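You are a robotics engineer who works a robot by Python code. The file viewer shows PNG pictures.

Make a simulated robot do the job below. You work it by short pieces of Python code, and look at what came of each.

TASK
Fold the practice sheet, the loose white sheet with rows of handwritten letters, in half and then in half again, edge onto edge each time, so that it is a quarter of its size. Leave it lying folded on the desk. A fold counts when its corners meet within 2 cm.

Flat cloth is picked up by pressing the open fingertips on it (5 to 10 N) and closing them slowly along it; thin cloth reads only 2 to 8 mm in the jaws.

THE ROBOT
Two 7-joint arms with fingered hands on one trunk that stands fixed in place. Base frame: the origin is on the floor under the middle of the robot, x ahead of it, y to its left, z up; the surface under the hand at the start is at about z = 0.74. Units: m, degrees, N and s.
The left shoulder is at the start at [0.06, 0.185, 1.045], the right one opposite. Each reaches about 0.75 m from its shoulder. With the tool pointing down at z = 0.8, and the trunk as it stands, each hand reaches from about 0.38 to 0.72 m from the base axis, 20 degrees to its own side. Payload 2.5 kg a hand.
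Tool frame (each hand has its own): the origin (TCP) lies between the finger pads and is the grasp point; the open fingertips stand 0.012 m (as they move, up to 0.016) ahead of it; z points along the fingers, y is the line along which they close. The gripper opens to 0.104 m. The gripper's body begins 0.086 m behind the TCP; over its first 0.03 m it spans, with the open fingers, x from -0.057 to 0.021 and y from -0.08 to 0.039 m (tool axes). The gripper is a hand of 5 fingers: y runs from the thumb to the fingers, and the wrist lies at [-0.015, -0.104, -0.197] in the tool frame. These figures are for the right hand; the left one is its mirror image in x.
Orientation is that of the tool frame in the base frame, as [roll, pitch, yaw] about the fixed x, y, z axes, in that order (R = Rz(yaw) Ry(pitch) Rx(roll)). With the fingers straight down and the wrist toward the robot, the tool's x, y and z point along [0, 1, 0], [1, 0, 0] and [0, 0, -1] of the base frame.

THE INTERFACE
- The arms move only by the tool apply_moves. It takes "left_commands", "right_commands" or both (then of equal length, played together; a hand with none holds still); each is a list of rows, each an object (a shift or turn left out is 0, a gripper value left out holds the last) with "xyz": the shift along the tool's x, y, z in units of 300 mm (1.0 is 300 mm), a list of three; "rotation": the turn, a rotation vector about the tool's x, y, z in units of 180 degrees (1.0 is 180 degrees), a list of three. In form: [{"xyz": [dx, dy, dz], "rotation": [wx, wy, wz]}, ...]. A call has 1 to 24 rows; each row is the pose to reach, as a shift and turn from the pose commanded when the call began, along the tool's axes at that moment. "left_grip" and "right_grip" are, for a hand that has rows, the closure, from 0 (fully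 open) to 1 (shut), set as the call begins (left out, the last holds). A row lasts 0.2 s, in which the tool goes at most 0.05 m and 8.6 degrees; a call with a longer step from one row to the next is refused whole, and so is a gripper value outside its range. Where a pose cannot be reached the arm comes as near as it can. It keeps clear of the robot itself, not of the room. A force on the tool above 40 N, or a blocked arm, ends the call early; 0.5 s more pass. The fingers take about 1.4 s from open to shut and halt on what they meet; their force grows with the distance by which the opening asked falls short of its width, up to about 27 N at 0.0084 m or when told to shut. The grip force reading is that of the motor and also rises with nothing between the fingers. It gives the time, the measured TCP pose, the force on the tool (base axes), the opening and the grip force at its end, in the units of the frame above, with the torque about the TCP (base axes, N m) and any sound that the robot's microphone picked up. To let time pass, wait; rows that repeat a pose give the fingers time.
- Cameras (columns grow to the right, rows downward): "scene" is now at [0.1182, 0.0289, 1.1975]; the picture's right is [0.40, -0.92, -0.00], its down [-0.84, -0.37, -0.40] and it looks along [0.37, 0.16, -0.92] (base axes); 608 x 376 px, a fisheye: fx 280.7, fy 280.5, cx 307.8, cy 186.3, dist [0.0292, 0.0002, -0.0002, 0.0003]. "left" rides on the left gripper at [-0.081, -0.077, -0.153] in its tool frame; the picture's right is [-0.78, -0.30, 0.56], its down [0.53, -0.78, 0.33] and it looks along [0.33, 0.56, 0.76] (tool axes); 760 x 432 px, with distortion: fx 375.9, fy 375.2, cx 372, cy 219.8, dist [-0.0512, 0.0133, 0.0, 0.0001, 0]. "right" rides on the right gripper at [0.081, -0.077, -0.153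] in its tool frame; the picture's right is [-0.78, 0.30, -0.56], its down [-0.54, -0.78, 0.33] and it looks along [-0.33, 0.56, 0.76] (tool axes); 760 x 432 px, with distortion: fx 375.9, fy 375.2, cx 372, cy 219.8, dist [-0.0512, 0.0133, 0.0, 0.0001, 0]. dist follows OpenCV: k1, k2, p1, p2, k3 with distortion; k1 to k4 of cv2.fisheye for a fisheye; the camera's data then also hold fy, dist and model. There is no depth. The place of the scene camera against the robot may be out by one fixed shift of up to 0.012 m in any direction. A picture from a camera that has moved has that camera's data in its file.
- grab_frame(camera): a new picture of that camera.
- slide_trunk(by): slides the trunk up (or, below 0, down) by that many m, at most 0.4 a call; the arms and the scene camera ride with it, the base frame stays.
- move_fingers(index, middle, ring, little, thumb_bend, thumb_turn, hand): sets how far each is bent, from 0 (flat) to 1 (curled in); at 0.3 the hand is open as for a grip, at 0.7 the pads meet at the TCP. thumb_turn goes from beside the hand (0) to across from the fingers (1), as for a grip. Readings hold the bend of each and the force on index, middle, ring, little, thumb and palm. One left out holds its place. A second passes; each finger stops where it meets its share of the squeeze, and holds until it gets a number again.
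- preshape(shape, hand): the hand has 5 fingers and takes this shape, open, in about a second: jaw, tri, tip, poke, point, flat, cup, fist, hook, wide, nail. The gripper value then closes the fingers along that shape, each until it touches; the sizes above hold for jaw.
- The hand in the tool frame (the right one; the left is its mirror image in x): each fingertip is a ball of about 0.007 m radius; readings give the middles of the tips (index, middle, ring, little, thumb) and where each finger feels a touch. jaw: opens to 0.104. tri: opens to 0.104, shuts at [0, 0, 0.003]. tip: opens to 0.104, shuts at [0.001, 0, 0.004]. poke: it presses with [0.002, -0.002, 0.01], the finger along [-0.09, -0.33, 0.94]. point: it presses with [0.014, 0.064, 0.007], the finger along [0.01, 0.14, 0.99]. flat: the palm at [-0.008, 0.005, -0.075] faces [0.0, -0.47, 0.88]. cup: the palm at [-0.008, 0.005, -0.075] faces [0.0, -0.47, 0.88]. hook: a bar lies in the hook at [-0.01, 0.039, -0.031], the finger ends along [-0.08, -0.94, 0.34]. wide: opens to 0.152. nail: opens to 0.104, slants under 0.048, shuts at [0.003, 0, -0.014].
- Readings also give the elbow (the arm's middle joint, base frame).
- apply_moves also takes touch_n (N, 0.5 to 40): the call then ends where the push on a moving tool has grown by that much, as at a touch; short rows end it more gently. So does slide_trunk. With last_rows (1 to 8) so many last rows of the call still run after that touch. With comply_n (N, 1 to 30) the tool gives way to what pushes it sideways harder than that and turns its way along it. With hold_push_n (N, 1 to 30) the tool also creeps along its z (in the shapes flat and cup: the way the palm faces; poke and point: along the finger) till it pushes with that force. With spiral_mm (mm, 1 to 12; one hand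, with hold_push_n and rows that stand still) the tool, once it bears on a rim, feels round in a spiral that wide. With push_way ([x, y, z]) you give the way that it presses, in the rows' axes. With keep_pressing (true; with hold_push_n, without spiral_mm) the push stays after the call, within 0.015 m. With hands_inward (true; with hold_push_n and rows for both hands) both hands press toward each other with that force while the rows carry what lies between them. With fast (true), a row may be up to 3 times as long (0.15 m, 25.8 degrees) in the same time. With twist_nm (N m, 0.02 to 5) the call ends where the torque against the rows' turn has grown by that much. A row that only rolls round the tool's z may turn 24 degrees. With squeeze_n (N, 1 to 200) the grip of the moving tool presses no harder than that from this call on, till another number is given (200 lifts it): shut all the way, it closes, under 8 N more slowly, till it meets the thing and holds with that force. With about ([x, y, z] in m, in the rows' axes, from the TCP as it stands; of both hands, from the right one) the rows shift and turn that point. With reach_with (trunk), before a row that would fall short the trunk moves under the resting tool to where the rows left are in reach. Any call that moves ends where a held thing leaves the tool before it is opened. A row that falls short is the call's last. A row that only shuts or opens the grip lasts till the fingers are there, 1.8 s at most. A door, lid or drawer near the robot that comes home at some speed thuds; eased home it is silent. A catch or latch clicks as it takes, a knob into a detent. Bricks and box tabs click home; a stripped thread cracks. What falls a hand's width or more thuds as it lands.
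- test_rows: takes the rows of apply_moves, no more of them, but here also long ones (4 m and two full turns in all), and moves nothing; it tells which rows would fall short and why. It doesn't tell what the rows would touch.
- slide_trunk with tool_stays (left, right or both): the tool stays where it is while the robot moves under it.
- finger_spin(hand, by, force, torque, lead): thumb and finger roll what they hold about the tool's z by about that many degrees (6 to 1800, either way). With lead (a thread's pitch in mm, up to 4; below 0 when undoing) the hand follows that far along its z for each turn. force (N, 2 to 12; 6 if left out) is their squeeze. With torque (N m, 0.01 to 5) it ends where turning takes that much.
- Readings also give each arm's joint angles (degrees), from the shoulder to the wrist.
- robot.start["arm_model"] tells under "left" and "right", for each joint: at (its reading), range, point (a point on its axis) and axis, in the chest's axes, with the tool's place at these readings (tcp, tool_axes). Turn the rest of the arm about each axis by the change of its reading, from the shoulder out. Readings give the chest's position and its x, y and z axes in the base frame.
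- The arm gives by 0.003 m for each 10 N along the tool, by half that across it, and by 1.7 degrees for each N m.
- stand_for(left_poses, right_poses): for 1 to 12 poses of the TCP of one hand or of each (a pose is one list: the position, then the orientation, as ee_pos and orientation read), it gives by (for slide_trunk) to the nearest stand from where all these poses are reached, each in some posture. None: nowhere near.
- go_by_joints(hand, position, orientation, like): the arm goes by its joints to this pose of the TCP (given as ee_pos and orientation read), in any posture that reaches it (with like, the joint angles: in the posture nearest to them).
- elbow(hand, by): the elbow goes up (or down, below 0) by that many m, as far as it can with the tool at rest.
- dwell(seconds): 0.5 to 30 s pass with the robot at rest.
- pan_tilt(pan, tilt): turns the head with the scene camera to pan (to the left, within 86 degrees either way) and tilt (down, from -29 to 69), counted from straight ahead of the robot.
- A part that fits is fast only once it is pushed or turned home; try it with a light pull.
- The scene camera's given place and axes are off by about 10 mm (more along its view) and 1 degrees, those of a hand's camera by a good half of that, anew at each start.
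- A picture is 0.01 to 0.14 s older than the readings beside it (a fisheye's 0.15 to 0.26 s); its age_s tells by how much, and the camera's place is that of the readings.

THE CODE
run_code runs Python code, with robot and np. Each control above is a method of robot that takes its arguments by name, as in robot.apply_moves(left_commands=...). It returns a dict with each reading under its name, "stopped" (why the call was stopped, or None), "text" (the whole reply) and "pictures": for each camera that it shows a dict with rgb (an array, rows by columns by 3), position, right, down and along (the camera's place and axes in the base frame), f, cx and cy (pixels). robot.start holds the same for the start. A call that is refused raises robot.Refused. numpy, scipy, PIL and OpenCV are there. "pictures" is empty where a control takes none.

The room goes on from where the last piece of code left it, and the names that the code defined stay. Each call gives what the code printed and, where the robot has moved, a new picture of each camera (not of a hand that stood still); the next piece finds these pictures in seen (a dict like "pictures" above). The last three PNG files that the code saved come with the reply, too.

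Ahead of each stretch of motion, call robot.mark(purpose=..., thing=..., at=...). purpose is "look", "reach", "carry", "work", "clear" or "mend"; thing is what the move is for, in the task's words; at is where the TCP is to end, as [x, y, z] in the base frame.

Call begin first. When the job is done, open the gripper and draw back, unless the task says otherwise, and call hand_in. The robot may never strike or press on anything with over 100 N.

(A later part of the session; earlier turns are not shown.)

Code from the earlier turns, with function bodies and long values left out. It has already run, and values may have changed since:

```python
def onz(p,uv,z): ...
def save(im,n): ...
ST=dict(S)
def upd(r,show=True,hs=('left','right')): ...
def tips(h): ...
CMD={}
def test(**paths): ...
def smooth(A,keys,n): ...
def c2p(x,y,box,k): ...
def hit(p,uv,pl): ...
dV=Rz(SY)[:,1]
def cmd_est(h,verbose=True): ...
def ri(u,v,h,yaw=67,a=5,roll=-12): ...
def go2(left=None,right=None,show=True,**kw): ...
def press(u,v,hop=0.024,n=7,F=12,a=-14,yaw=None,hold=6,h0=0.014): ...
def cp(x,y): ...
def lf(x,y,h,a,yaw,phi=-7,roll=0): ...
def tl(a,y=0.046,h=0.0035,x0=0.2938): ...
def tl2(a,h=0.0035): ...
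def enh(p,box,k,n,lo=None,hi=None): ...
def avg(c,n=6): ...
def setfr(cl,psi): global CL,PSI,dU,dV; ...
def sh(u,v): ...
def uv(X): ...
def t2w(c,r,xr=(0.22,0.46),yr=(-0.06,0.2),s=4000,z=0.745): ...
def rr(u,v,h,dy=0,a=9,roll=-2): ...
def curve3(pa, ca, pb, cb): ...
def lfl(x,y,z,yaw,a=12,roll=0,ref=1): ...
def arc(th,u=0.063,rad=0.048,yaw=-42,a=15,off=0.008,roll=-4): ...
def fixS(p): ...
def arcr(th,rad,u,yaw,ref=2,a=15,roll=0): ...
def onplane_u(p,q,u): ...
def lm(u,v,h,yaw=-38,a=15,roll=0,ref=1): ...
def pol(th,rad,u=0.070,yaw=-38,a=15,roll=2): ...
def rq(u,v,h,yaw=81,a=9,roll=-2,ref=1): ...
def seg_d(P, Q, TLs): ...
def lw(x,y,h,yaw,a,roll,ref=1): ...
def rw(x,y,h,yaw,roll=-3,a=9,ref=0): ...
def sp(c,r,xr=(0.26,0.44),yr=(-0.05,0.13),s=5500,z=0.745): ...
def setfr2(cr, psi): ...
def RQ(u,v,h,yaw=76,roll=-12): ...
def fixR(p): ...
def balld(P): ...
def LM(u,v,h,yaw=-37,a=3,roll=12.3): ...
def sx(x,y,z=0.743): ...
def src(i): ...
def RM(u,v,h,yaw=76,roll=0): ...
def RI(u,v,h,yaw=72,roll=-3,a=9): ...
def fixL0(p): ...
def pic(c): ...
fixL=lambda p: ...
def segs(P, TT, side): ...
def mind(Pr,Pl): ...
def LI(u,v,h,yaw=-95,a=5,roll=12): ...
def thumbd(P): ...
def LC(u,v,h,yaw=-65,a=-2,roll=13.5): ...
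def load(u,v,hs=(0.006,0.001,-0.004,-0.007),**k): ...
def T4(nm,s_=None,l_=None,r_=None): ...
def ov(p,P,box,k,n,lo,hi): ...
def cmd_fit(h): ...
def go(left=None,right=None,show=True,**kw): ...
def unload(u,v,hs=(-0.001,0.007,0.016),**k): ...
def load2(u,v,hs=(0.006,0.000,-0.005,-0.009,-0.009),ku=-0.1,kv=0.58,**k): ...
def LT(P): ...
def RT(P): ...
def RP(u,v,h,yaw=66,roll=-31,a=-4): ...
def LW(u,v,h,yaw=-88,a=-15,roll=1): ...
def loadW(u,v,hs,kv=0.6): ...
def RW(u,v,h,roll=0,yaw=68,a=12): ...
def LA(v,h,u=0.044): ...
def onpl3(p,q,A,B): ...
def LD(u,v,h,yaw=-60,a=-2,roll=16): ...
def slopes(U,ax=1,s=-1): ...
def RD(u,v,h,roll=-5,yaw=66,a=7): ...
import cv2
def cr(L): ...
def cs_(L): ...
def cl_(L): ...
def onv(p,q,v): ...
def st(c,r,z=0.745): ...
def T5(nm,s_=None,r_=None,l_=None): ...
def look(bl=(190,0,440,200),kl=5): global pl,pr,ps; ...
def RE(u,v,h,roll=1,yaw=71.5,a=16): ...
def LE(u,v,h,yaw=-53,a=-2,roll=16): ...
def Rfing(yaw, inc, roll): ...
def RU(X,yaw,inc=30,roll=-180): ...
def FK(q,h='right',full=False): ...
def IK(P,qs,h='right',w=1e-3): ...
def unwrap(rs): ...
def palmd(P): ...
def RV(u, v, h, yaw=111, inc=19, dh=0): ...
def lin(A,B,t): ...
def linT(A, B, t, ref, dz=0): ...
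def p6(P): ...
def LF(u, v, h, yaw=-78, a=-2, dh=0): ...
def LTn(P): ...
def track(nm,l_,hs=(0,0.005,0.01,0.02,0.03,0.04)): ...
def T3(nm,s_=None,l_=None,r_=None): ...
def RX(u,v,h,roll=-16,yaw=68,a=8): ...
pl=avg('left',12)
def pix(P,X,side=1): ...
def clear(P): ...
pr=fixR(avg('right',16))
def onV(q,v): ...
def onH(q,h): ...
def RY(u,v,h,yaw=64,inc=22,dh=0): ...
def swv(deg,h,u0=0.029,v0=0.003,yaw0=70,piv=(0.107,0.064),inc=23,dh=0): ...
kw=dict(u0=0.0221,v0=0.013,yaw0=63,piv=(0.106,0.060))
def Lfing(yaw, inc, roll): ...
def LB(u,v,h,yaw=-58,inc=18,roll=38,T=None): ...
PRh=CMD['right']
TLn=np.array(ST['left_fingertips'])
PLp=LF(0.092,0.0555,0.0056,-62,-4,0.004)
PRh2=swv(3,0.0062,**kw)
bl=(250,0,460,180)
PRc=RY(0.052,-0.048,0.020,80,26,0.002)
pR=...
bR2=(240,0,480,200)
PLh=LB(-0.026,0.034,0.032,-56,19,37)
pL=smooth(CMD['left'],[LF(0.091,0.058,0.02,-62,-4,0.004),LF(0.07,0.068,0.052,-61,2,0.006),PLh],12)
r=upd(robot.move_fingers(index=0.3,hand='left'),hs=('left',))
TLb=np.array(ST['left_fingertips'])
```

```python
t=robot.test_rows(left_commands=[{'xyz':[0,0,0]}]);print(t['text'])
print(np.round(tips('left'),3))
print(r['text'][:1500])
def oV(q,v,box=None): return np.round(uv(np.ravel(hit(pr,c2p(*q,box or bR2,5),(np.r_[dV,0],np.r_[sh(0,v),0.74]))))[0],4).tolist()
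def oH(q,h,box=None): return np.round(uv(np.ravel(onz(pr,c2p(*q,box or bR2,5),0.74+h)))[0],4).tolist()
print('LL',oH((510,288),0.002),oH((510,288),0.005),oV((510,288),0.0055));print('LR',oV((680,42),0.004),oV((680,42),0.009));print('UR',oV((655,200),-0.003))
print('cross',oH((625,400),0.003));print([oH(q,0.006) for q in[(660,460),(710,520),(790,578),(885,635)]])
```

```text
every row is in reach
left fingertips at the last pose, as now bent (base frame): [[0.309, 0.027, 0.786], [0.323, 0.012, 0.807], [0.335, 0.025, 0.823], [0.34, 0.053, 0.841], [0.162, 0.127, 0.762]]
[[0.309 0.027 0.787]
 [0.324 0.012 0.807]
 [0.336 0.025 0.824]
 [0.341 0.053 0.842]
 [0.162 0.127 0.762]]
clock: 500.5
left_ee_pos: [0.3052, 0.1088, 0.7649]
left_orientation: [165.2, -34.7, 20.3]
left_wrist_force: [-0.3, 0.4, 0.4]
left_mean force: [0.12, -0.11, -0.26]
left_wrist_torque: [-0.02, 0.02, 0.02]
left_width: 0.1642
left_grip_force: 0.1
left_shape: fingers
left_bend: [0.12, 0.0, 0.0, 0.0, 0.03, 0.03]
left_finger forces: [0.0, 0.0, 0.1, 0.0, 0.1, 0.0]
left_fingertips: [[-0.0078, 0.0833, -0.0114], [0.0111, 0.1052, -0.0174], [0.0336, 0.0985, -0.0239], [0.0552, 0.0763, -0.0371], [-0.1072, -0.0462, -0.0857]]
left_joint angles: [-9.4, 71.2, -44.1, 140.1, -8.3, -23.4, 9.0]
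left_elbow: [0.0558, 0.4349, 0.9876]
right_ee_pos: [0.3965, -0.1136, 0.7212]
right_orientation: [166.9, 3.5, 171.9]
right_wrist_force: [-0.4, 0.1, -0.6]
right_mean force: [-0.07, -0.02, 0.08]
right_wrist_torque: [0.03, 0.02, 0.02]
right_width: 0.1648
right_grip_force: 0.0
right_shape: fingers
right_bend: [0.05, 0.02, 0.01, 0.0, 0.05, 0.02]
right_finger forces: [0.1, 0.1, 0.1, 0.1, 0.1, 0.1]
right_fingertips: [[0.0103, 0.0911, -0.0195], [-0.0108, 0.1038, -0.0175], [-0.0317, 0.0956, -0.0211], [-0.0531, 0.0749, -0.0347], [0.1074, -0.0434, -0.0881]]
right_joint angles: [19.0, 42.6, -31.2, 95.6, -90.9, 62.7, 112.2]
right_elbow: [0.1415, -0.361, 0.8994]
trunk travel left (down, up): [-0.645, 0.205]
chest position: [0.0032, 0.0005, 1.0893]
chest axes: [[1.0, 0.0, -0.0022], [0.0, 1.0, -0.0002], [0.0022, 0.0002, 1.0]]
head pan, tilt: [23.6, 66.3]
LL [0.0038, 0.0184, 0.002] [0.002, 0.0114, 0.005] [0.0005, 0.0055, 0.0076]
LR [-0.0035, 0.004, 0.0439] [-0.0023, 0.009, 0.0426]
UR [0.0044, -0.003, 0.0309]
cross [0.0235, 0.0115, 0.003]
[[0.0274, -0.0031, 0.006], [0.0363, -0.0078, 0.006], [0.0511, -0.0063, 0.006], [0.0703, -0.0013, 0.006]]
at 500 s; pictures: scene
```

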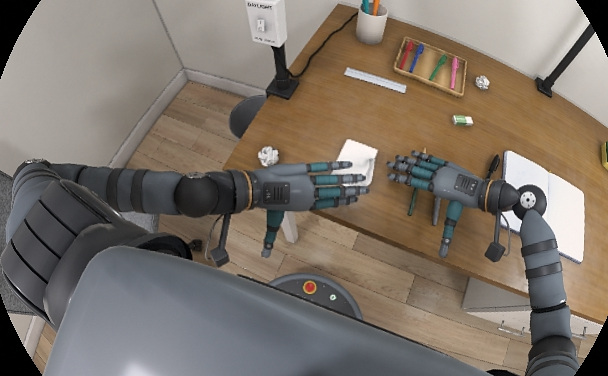

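```python
robot.mark(purpose='reach',thing='practice sheet (outer lower corner)',at=PLh[0].tolist())
r=upd(robot.move_fingers(index=0.36,hand='left'),hs=('left',));TLb=np.array(ST['left_fingertips']);print(TLb,ST['left_bend'])
r=upd(robot.move_fingers(index=0.0,middle=0.07,ring=0.0,hand='right'),hs=('right',));TRn=np.array(ST['right_fingertips']);print(TRn,ST['right_bend'],ST['left_bend'])
print(np.round(uv(tips('left')),3),np.round(uv(tips('right')),3))
```

```text
stopped: None t 501.5 chest [0.0032, 0.0005, 1.0893]
left [0.3052, 0.1087, 0.7649] [165.2, -34.7, 20.3] F [0.1, 0.2, -0.3] w 0.1519 g 0.0 ff [0.1, 0.1, 0.1, 0.0, 0.1, 0.0] q [-9.4, 71.2, -44.1, 140.1, -8.3, -23.4, 9.0]
[[-0.0062  0.0519  0.0033]
 [ 0.0111  0.1052 -0.0174]
 [ 0.0336  0.0985 -0.0239]
 [ 0.0552  0.0763 -0.0371]
 [-0.1072 -0.0462 -0.0857]] [0.35, 0.0, 0.0, 0.0, 0.03, 0.03]
stopped: None t 502.4 chest [0.0032, 0.0005, 1.0893]
right [0.3965, -0.1135, 0.7213] [166.9, 3.5, 171.9] F [-0.1, 0.0, 0.4] w 0.1661 g 0.0 ff [0.0, 0.0, 0.0, 0.0, 0.0, 0.0] q [19.0, 42.6, -31.2, 95.6, -90.9, 62.7, 112.2]
[[ 0.0118  0.0963 -0.0254]
 [-0.0106  0.0964 -0.0116]
 [-0.0329  0.0997 -0.0263]
 [-0.0531  0.0749 -0.0347]
 [ 0.1074 -0.0434 -0.0881]] [0.0, 0.07, 0.0, 0.0, 0.05, 0.02] [0.36, 0.0, 0.0, 0.0, 0.03, 0.03]
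[[-0.026  0.042  0.028]
 [-0.017 -0.005  0.067]
 [-0.004  0.008  0.084]
 [ 0.001  0.036  0.102]
 [-0.175  0.117  0.022]] [[ 0.052 -0.044  0.027]
 [ 0.075 -0.045  0.015]
 [ 0.096 -0.049  0.031]
 [ 0.111 -0.079  0.035]
 [-0.072 -0.174  0.051]]
at 502 s; pictures: scene, left
```

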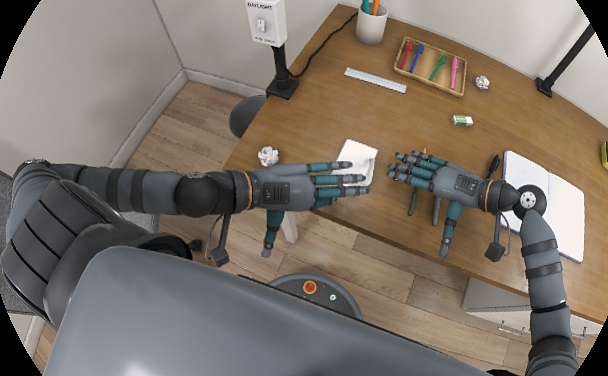

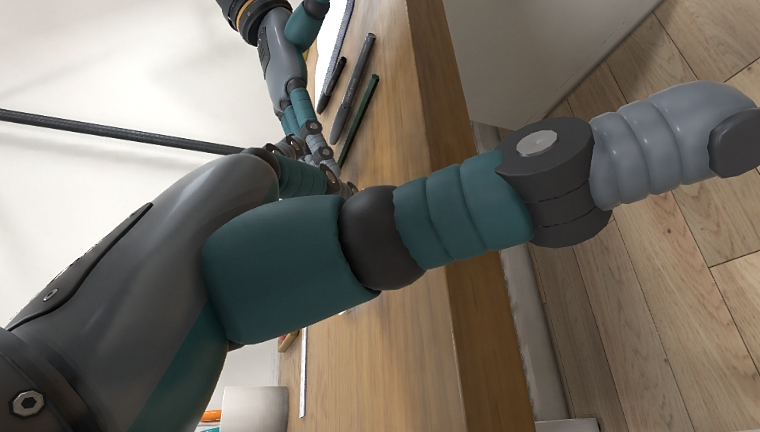

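```python
r=upd(robot.move_fingers(index=0.05,middle=0.045,ring=0.05,hand='right'),hs=('right',));TRn=np.array(ST['right_fingertips']);TLb=np.array(ST['left_fingertips']);print(TRn,ST['right_bend'],TLb[0])
def RM(u,v,h,yaw=88,inc=28,roll=0):
    # right middle fingertip at (u,v,h)
    R=Rfing(yaw,inc,roll);return (np.r_[sh(u,v),0.74+h]-R@TRn[1],R)
for roll in(-4,0,4): print(roll,np.round(RT(RM(0.043,-0.007,0.008,roll=roll))[:4],4).tolist())
pr=fixR(avg('right',8))
print('UR edge',[oV(q,-0.004) for q in[(655,200),(720,270),(780,340),(850,450),(880,540),(920,620)]])
enh(pr,(335,0,470,140),8,'r.png',60,245)
```

```text
stopped: None t 503.3 chest [0.0032, 0.0005, 1.0893]
right [0.3965, -0.1136, 0.7213] [166.9, 3.5, 171.9] F [0.7, 0.2, 0.1] w 0.165 g 0.1 ff [0.1, 0.0, 0.0, 0.0, 0.1, 0.1] q [19.0, 42.6, -31.2, 95.6, -90.9, 62.7, 112.2]
[[ 0.0114  0.0908 -0.0189]
 [-0.0114  0.1016 -0.0138]
 [-0.0321  0.0929 -0.0184]
 [-0.0531  0.0749 -0.0347]
 [ 0.1074 -0.0434 -0.0881]] [0.05, 0.04, 0.05, 0.0, 0.05, 0.02] [-0.0066  0.0509  0.0044]
-4 [[0.0196, -0.0175, 0.0097], [0.043, -0.007, 0.008], [0.063, -0.0173, 0.0122], [0.0822, -0.0389, 0.0263]]
0 [[0.0194, -0.0167, 0.0111], [0.043, -0.007, 0.008], [0.0629, -0.018, 0.0109], [0.0822, -0.0402, 0.0237]]
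4 [[0.0193, -0.016, 0.0125], [0.043, -0.007, 0.008], [0.0627, -0.0186, 0.0097], [0.082, -0.0416, 0.0211]]
UR edge [[0.0041, -0.004, 0.0313], [0.0155, -0.004, 0.0302], [0.0271, -0.004, 0.0286], [0.0443, -0.004, 0.0239], [0.057, -0.004, 0.0173], [0.0705, -0.004, 0.0122]]
at 503 s; pictures: scene, r.png
```

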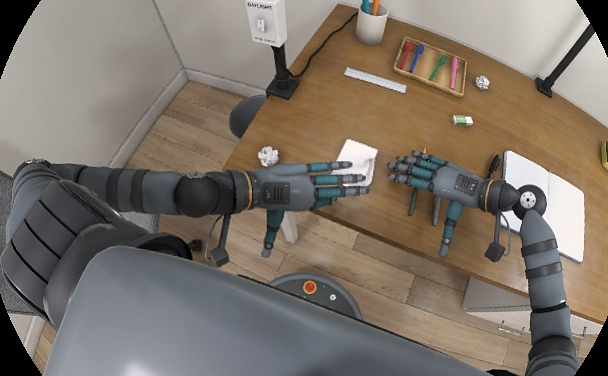

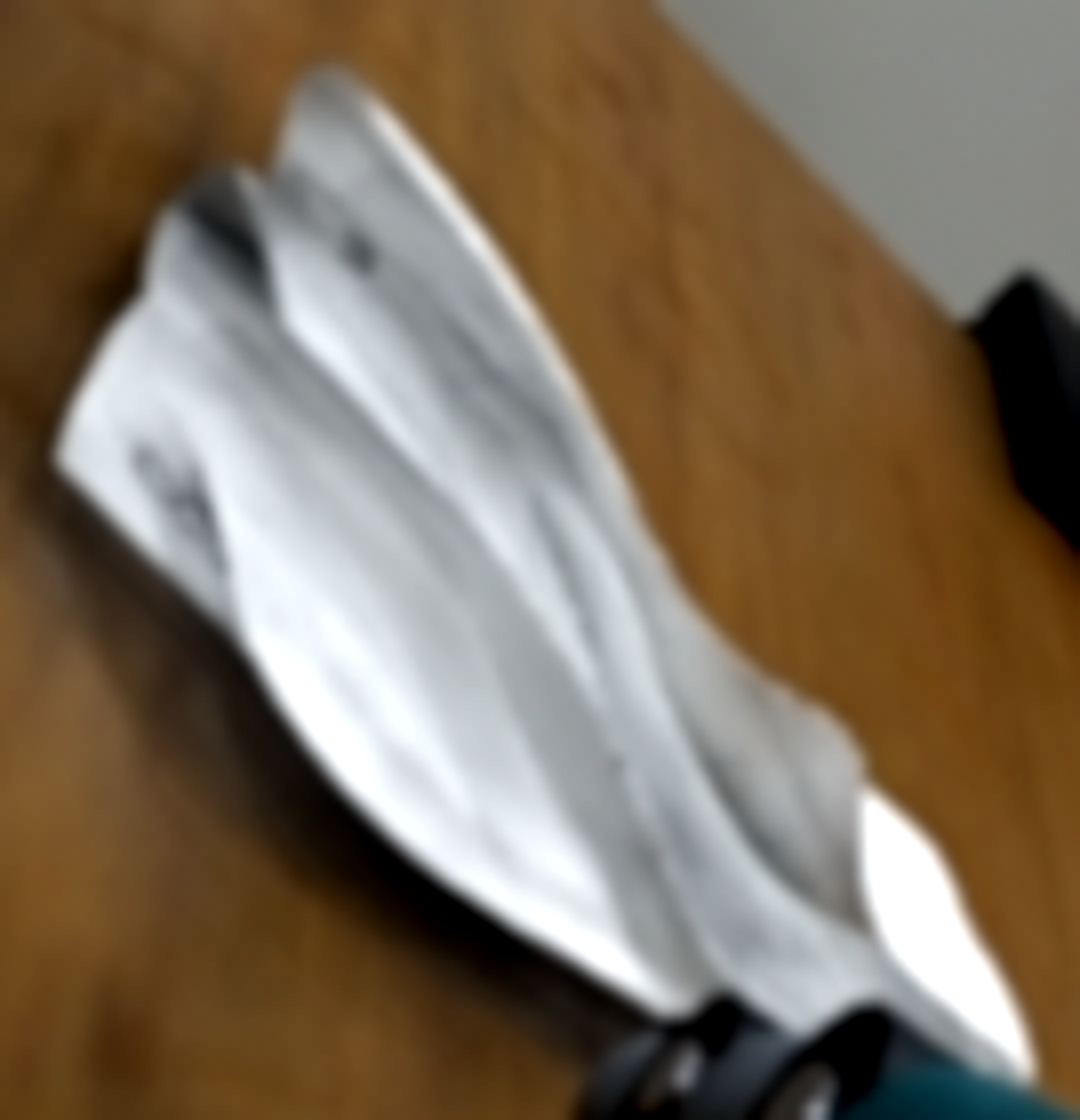

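```python
PRd=RM(0.041,-0.0075,0.0062,91,28,1)
pR=smooth(CMD['right'],[RM(0.050,-0.026,0.019,87,28,1),RM(0.0415,-0.0115,0.0165,90.5,28,1),RM(0.041,-0.008,0.011,91,28,1),PRd],10)
cmd_fit('left');cmd_fit('right')
PLi=LB(-0.013,0.022,0.014,-56,19,37);pL=smooth(CMD['left'],[PLi],6)
print(np.round(uv(PLi[0]+TLb@PLi[1].T),3).tolist());test(left=pL,right=pR)
robot.mark(purpose='reach',thing='practice sheet (inner layer, to line it up)',at=PRd[0].tolist())
go2(left=pL,right=pR);bR2=(280,20,480,200);look(bl)
```

```text
[[-0.013, 0.022, 0.014], [-0.004, -0.024, 0.053], [0.009, -0.012, 0.07], [0.014, 0.016, 0.088], [-0.161, 0.098, 0.007]]
every row is in reach
left fingertips at the last pose, as now bent (base frame): [[0.328, 0.039, 0.755], [0.338, -0.007, 0.794], [0.35, 0.006, 0.809], [0.355, 0.035, 0.827], [0.176, 0.108, 0.748]]
right fingertips at the last pose, as now bent (base frame): [[0.36, 0.0, 0.75], [0.382, 0.011, 0.746], [0.403, 0.002, 0.749], [0.425, -0.018, 0.761], [0.266, -0.145, 0.795]]
stopped: None t 505.7 chest [0.0033, 0.0005, 1.0893]
left [0.321, 0.088, 0.7494] [164.7, -34.7, 20.5] F [-0.4, -0.2, 0.4] w 0.1518 g 0.1 ff [0.0, 0.0, 0.0, 0.1, 0.1, 0.1] q [-1.7, 63.5, -50.6, 135.3, -3.7, -25.7, 2.3]
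right [0.3713, -0.0854, 0.7139] [169.7, -1.3, -179.5] F [0.1, -1.7, 0.7] w 0.165 g 0.1 ff [0.0, 0.2, 0.0, 0.0, 0.0, 0.0] q [24.1, 38.6, -37.4, 93.9, -92.4, 69.8, 113.5]
R [[0.0182, -0.0178, 0.009], [0.0416, -0.0067, 0.0066]] [0.1, -1.7, 0.7]
L [[-0.0115, 0.0202, 0.0132], [-0.0024, -0.0258, 0.0523], [0.0102, -0.0131, 0.0688]] [-0.4, -0.2, 0.4]
at 506 s; pictures: scene, right, left, r.png, s.png, l.png
```

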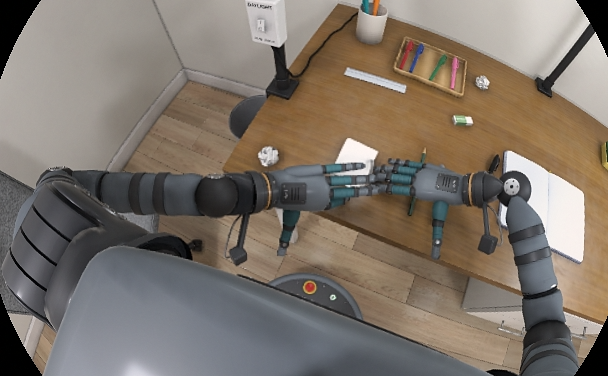

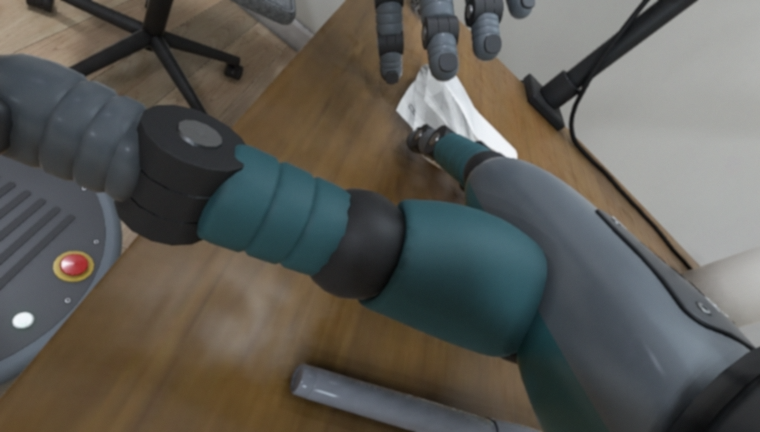

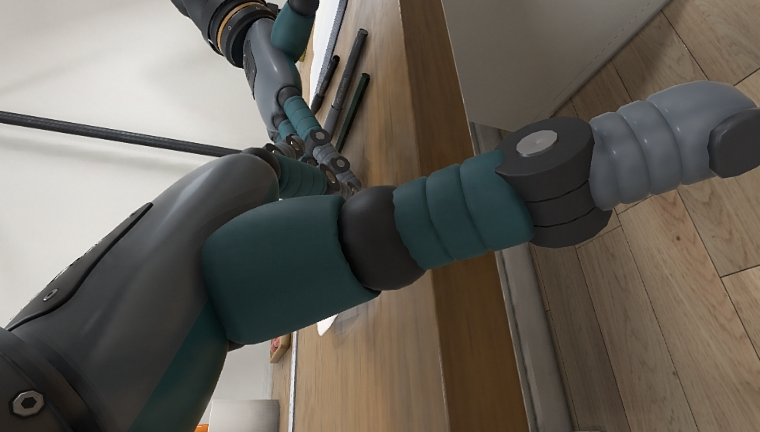

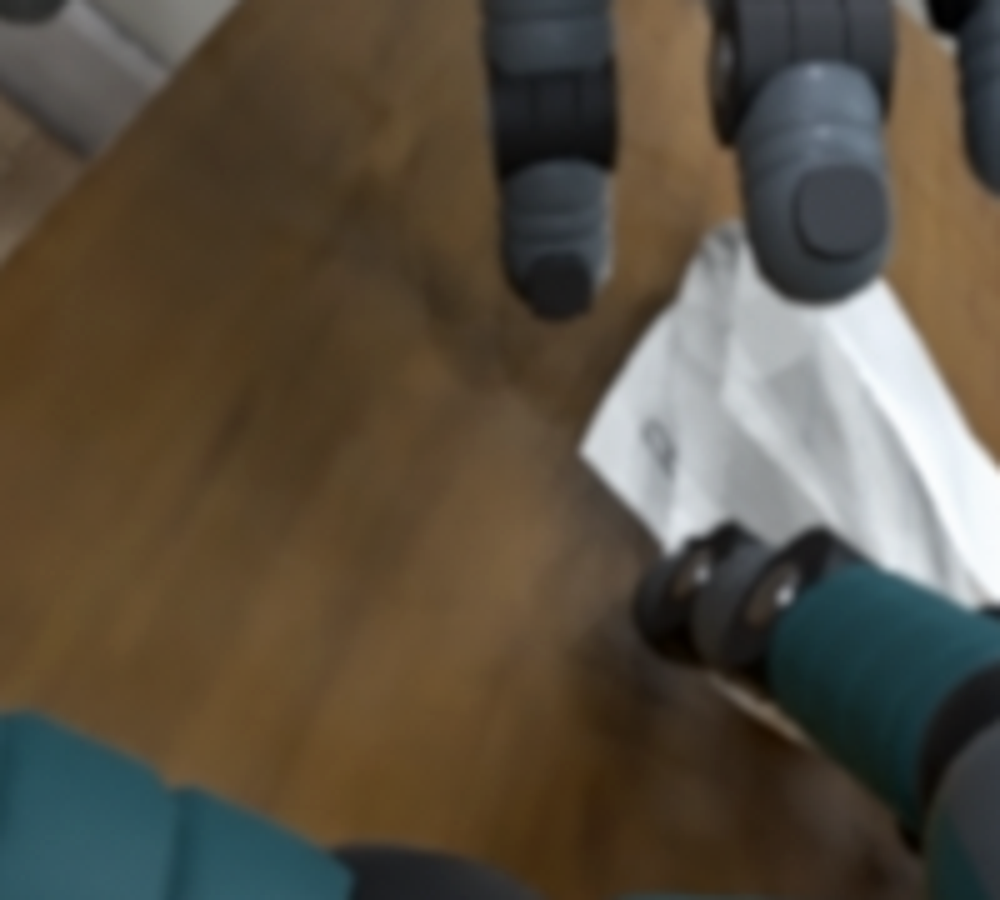

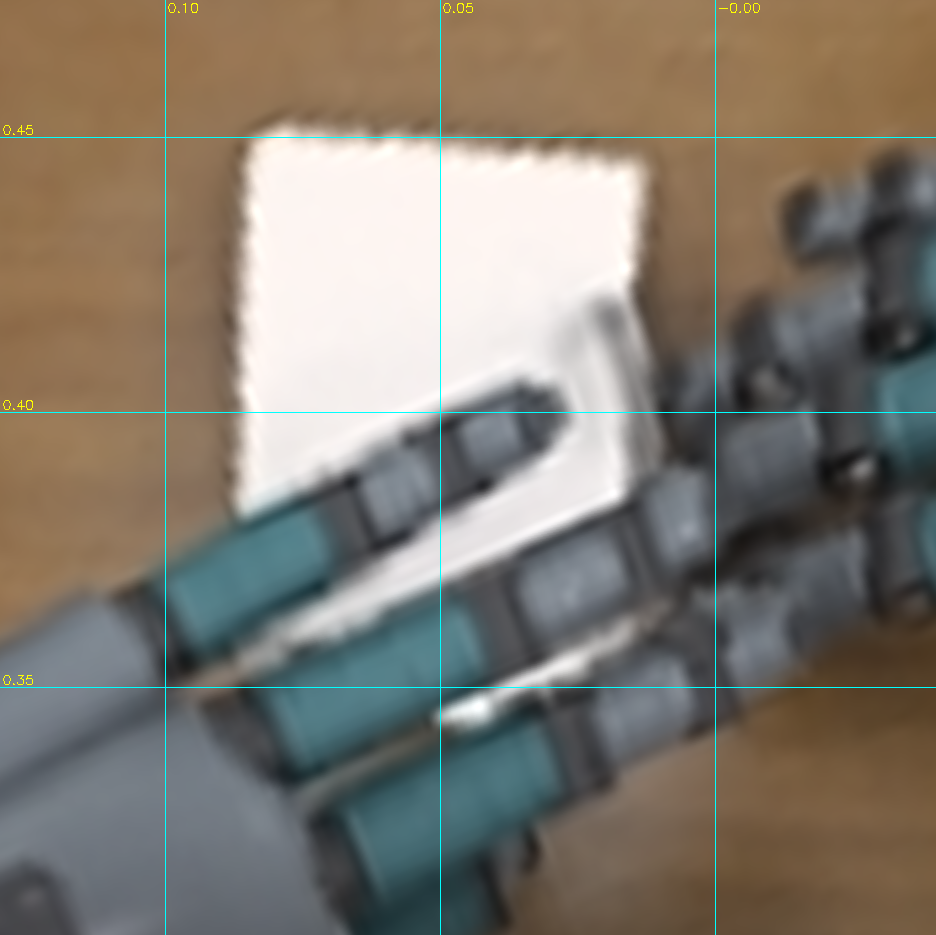

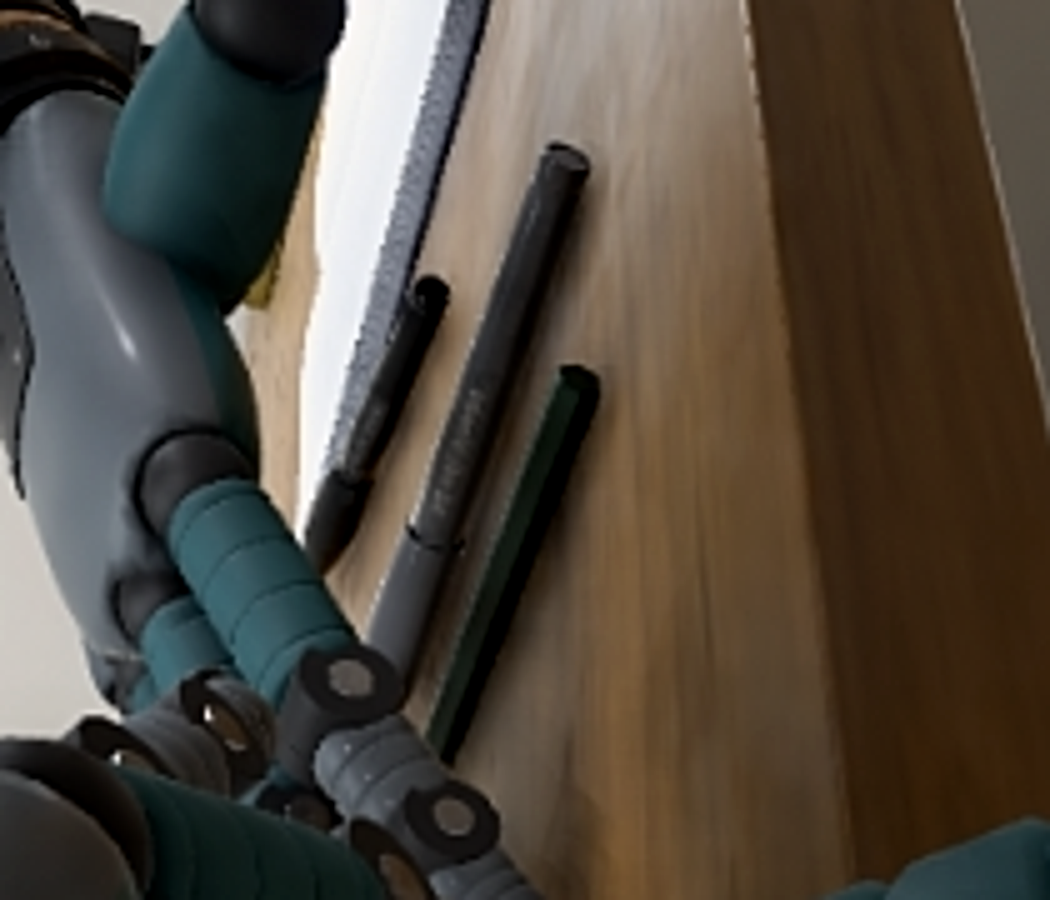

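```python
print('LL',[oH((580,453),h) for h in(0.002,0.004,0.006)],'cross',[oH((668,550),h) for h in(0.002,0.004)],'UL edge',[oH((675,440),h) for h in(0.003,0.006)],'LL near edge',[oH((640,340),h) for h in(0.002,0.005)])
PLj=LB(0.0035,0.0135,0.0048,-56,19,37)
pL=smooth(CMD['left'],[LB(-0.003,0.017,0.0155,-56,19,37),LB(0.003,0.0138,0.012,-56,19,37),PLj],7)
print(np.round(uv(PLj[0]+TLb@PLj[1].T),3).tolist(),np.round(PLj[0]+TLb[4]@PLj[1].T,3));test(left=pL)
robot.mark(purpose='work',thing='practice sheet (hold the outer lower corner)',at=PLj[0].tolist())
go2(left=pL,right=[PRd]*7);look(bl)
```

```text
LL [[0.0043, 0.0104, 0.002], [0.0032, 0.0064, 0.004], [0.0021, 0.0024, 0.006]] cross [[0.0198, 0.0044, 0.002], [0.0184, 0.0005, 0.004]] UL edge [[0.0178, 0.0286, 0.003], [0.0157, 0.0221, 0.006]] LL near edge [[0.0101, 0.0491, 0.002], [0.0083, 0.0421, 0.005]]
[[0.003, 0.013, 0.005], [0.012, -0.033, 0.044], [0.025, -0.02, 0.06], [0.031, 0.008, 0.078], [-0.144, 0.089, -0.002]] [0.193 0.101 0.738]
every row is in reach
left fingertips at the last pose, as now bent (base frame): [[0.345, 0.031, 0.746], [0.355, -0.015, 0.784], [0.367, -0.001, 0.8], [0.372, 0.027, 0.818], [0.193, 0.1, 0.738]]
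stopped: None t 507.5 chest [0.0032, 0.0005, 1.0893]
left [0.3357, 0.082, 0.7417] [164.6, -34.7, 20.5] F [-1.0, 0.1, 2.9] w 0.1521 g 0.2 ff [0.7, 0.1, 0.1, 0.0, 0.1, 0.0] q [3.3, 60.2, -53.4, 131.4, -0.2, -25.6, -0.5]
right [0.3711, -0.0856, 0.7138] [169.7, -1.2, -179.6] F [0.1, -0.7, 0.1] w 0.165 g 0.3 ff [0.0, 0.2, 0.1, 0.0, 0.0, 0.0] q [24.0, 38.7, -37.4, 94.0, -92.5, 69.7, 113.6]
R [[0.0181, -0.018, 0.0089], [0.0415, -0.0069, 0.0065]] [0.1, -0.7, 0.1]
L [[0.0032, 0.0123, 0.0064], [0.0119, -0.0324, 0.0448], [0.0245, -0.0197, 0.0613]] [-1.0, 0.1, 2.9]
at 508 s; pictures: scene, left, r.png, s.png, l.png
```

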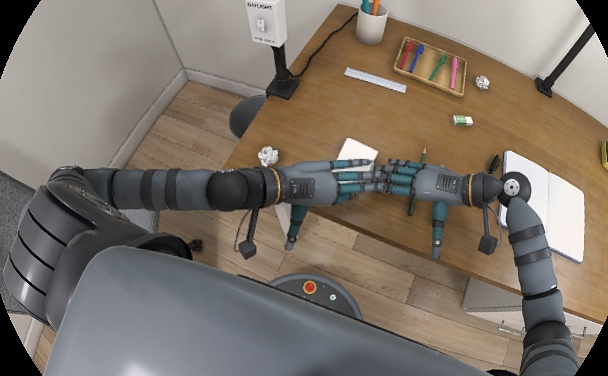

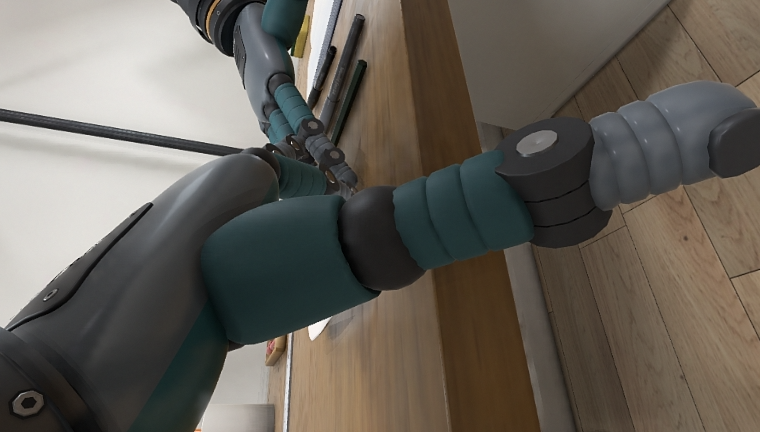

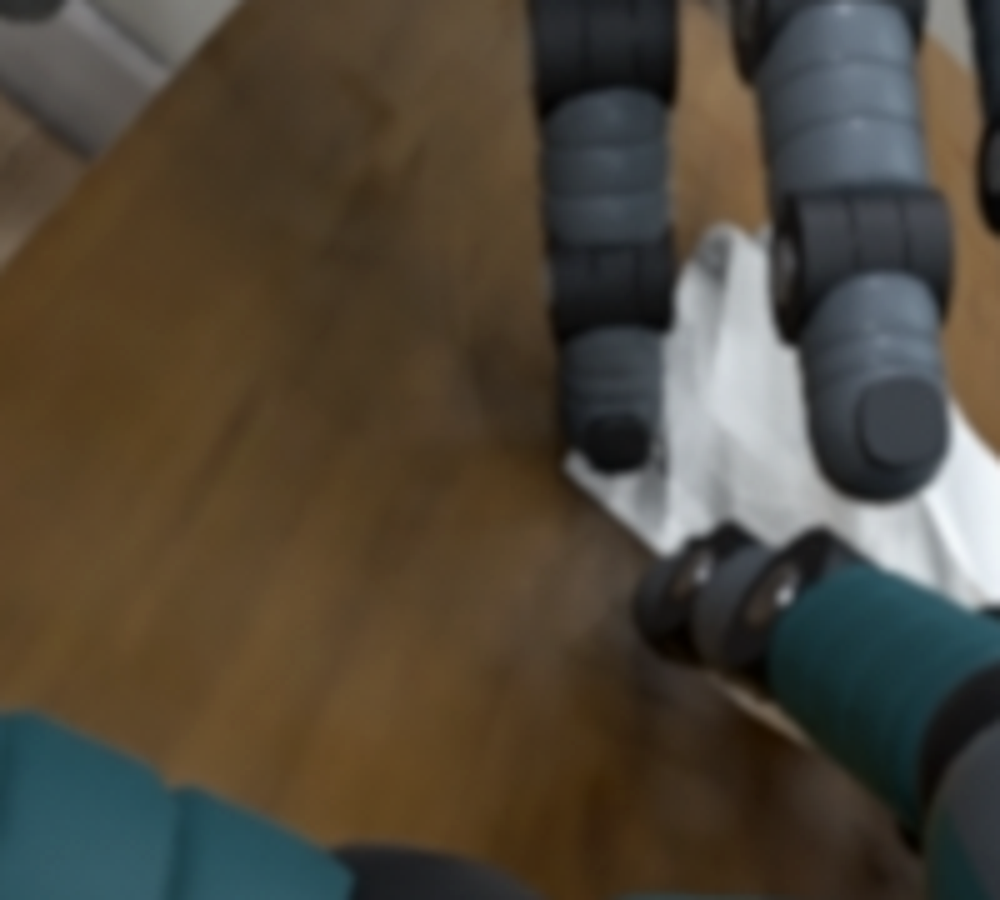

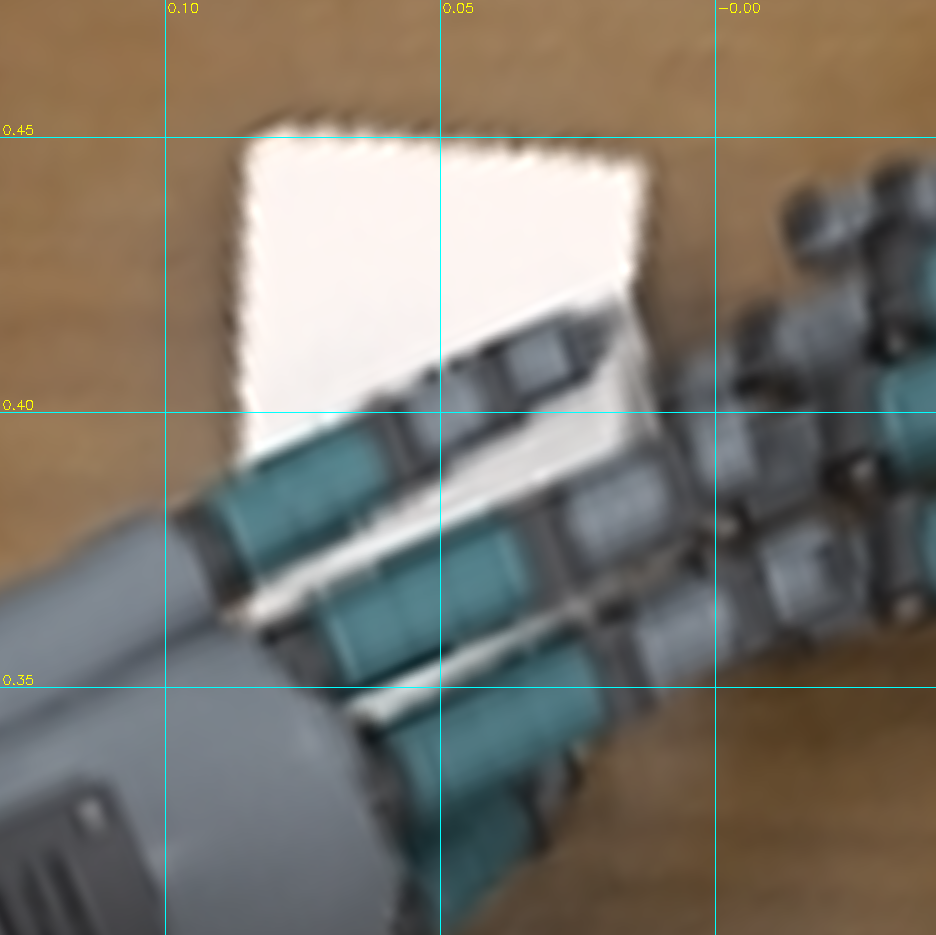

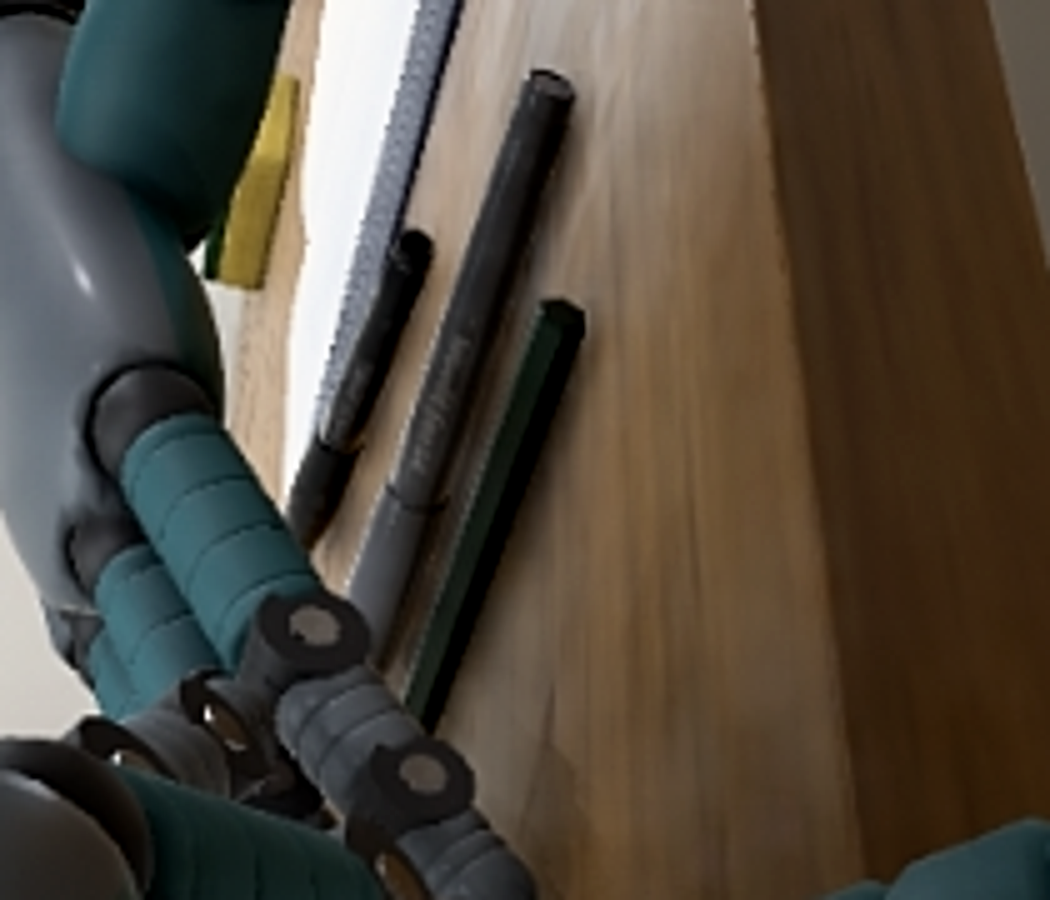

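```python
import inspect
look(bl); save(pr['rgb'],'l.png')
```

```text
R [[0.0181, -0.018, 0.0089], [0.0415, -0.0069, 0.0065]] [0.1, -0.7, 0.1]
L [[0.0032, 0.0123, 0.0064], [0.0119, -0.0324, 0.0448], [0.0245, -0.0197, 0.0613]] [-1.0, 0.1, 2.9]
at 508 s; pictures: r.png, s.png, l.png
```

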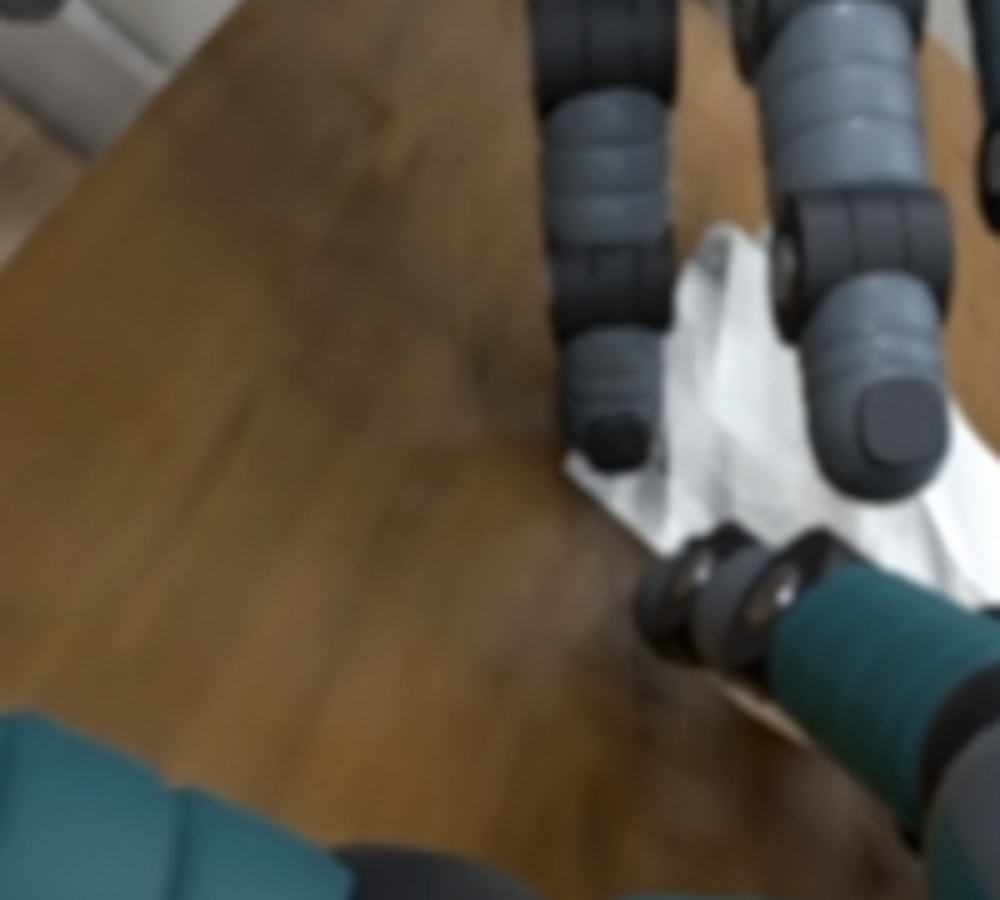

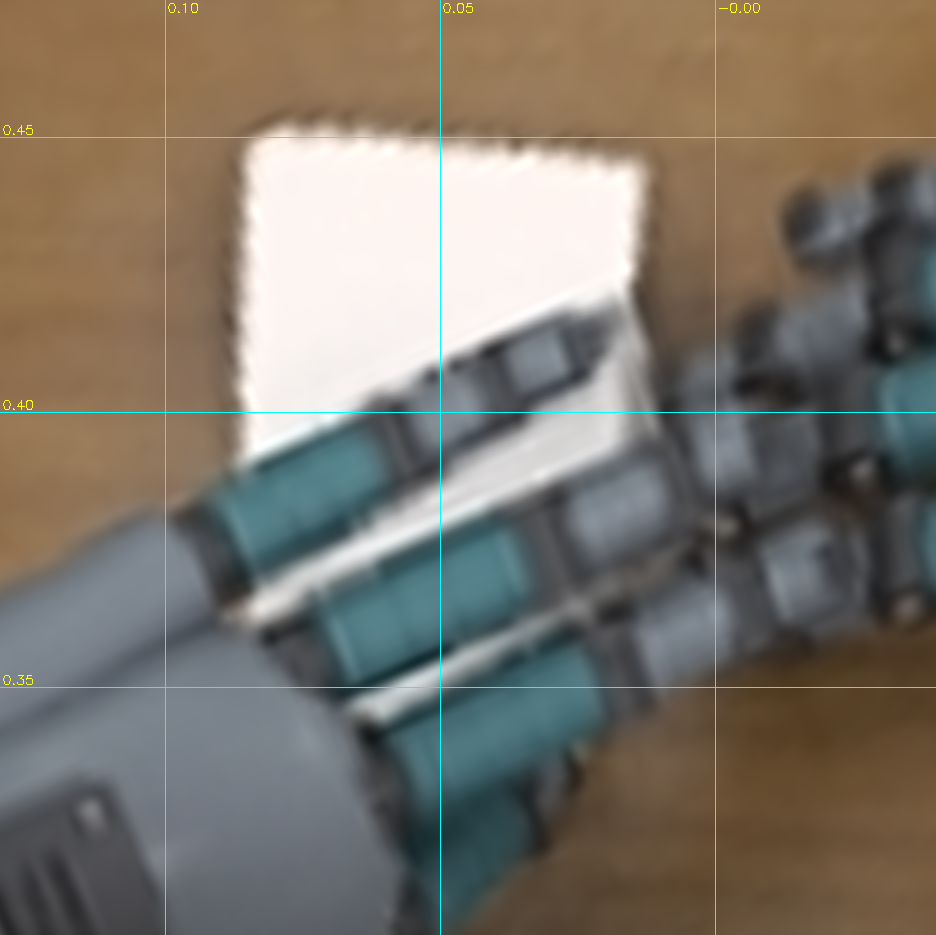

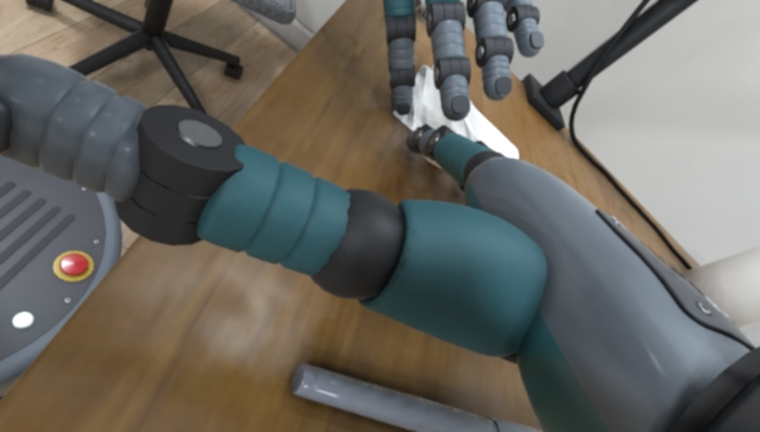

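```python
P1=RM(0.041,-0.0075,0.0045,91,28,1);P2=RM(0.038,-0.0046,0.0043,91,28,1);P3=RM(0.035,-0.0017,0.0043,91,28,1)
robot.mark(purpose='work',thing='practice sheet: slide the inner corner onto the outer one',at=P3[0].tolist())
r=go2(right=[P1,P1,P2,P3]);look(bl)
```

```text
stopped: None t 508.9 chest [0.0029, 0.0003, 1.0893]
right [0.3652, -0.0809, 0.7142] [168.7, -0.8, -179.6] F [0.7, 0.2, 3.5] w 0.165 g 0.4 ff [0.0, 1.1, 0.1, 0.0, 0.0, 0.0] q [22.6, 38.9, -37.4, 95.7, -92.7, 68.4, 114.0]
R [[0.0121, -0.0137, 0.0107], [0.0329, -0.0034, 0.0072]] [0.7, 0.2, 3.5]
L [[0.005, 0.0142, 0.0058], [0.0124, -0.0333, 0.0449], [0.0251, -0.0205, 0.0613]] [-1.2, -0.1, 1.8]
at 510 s; pictures: scene, right, r.png, s.png, l.png
```

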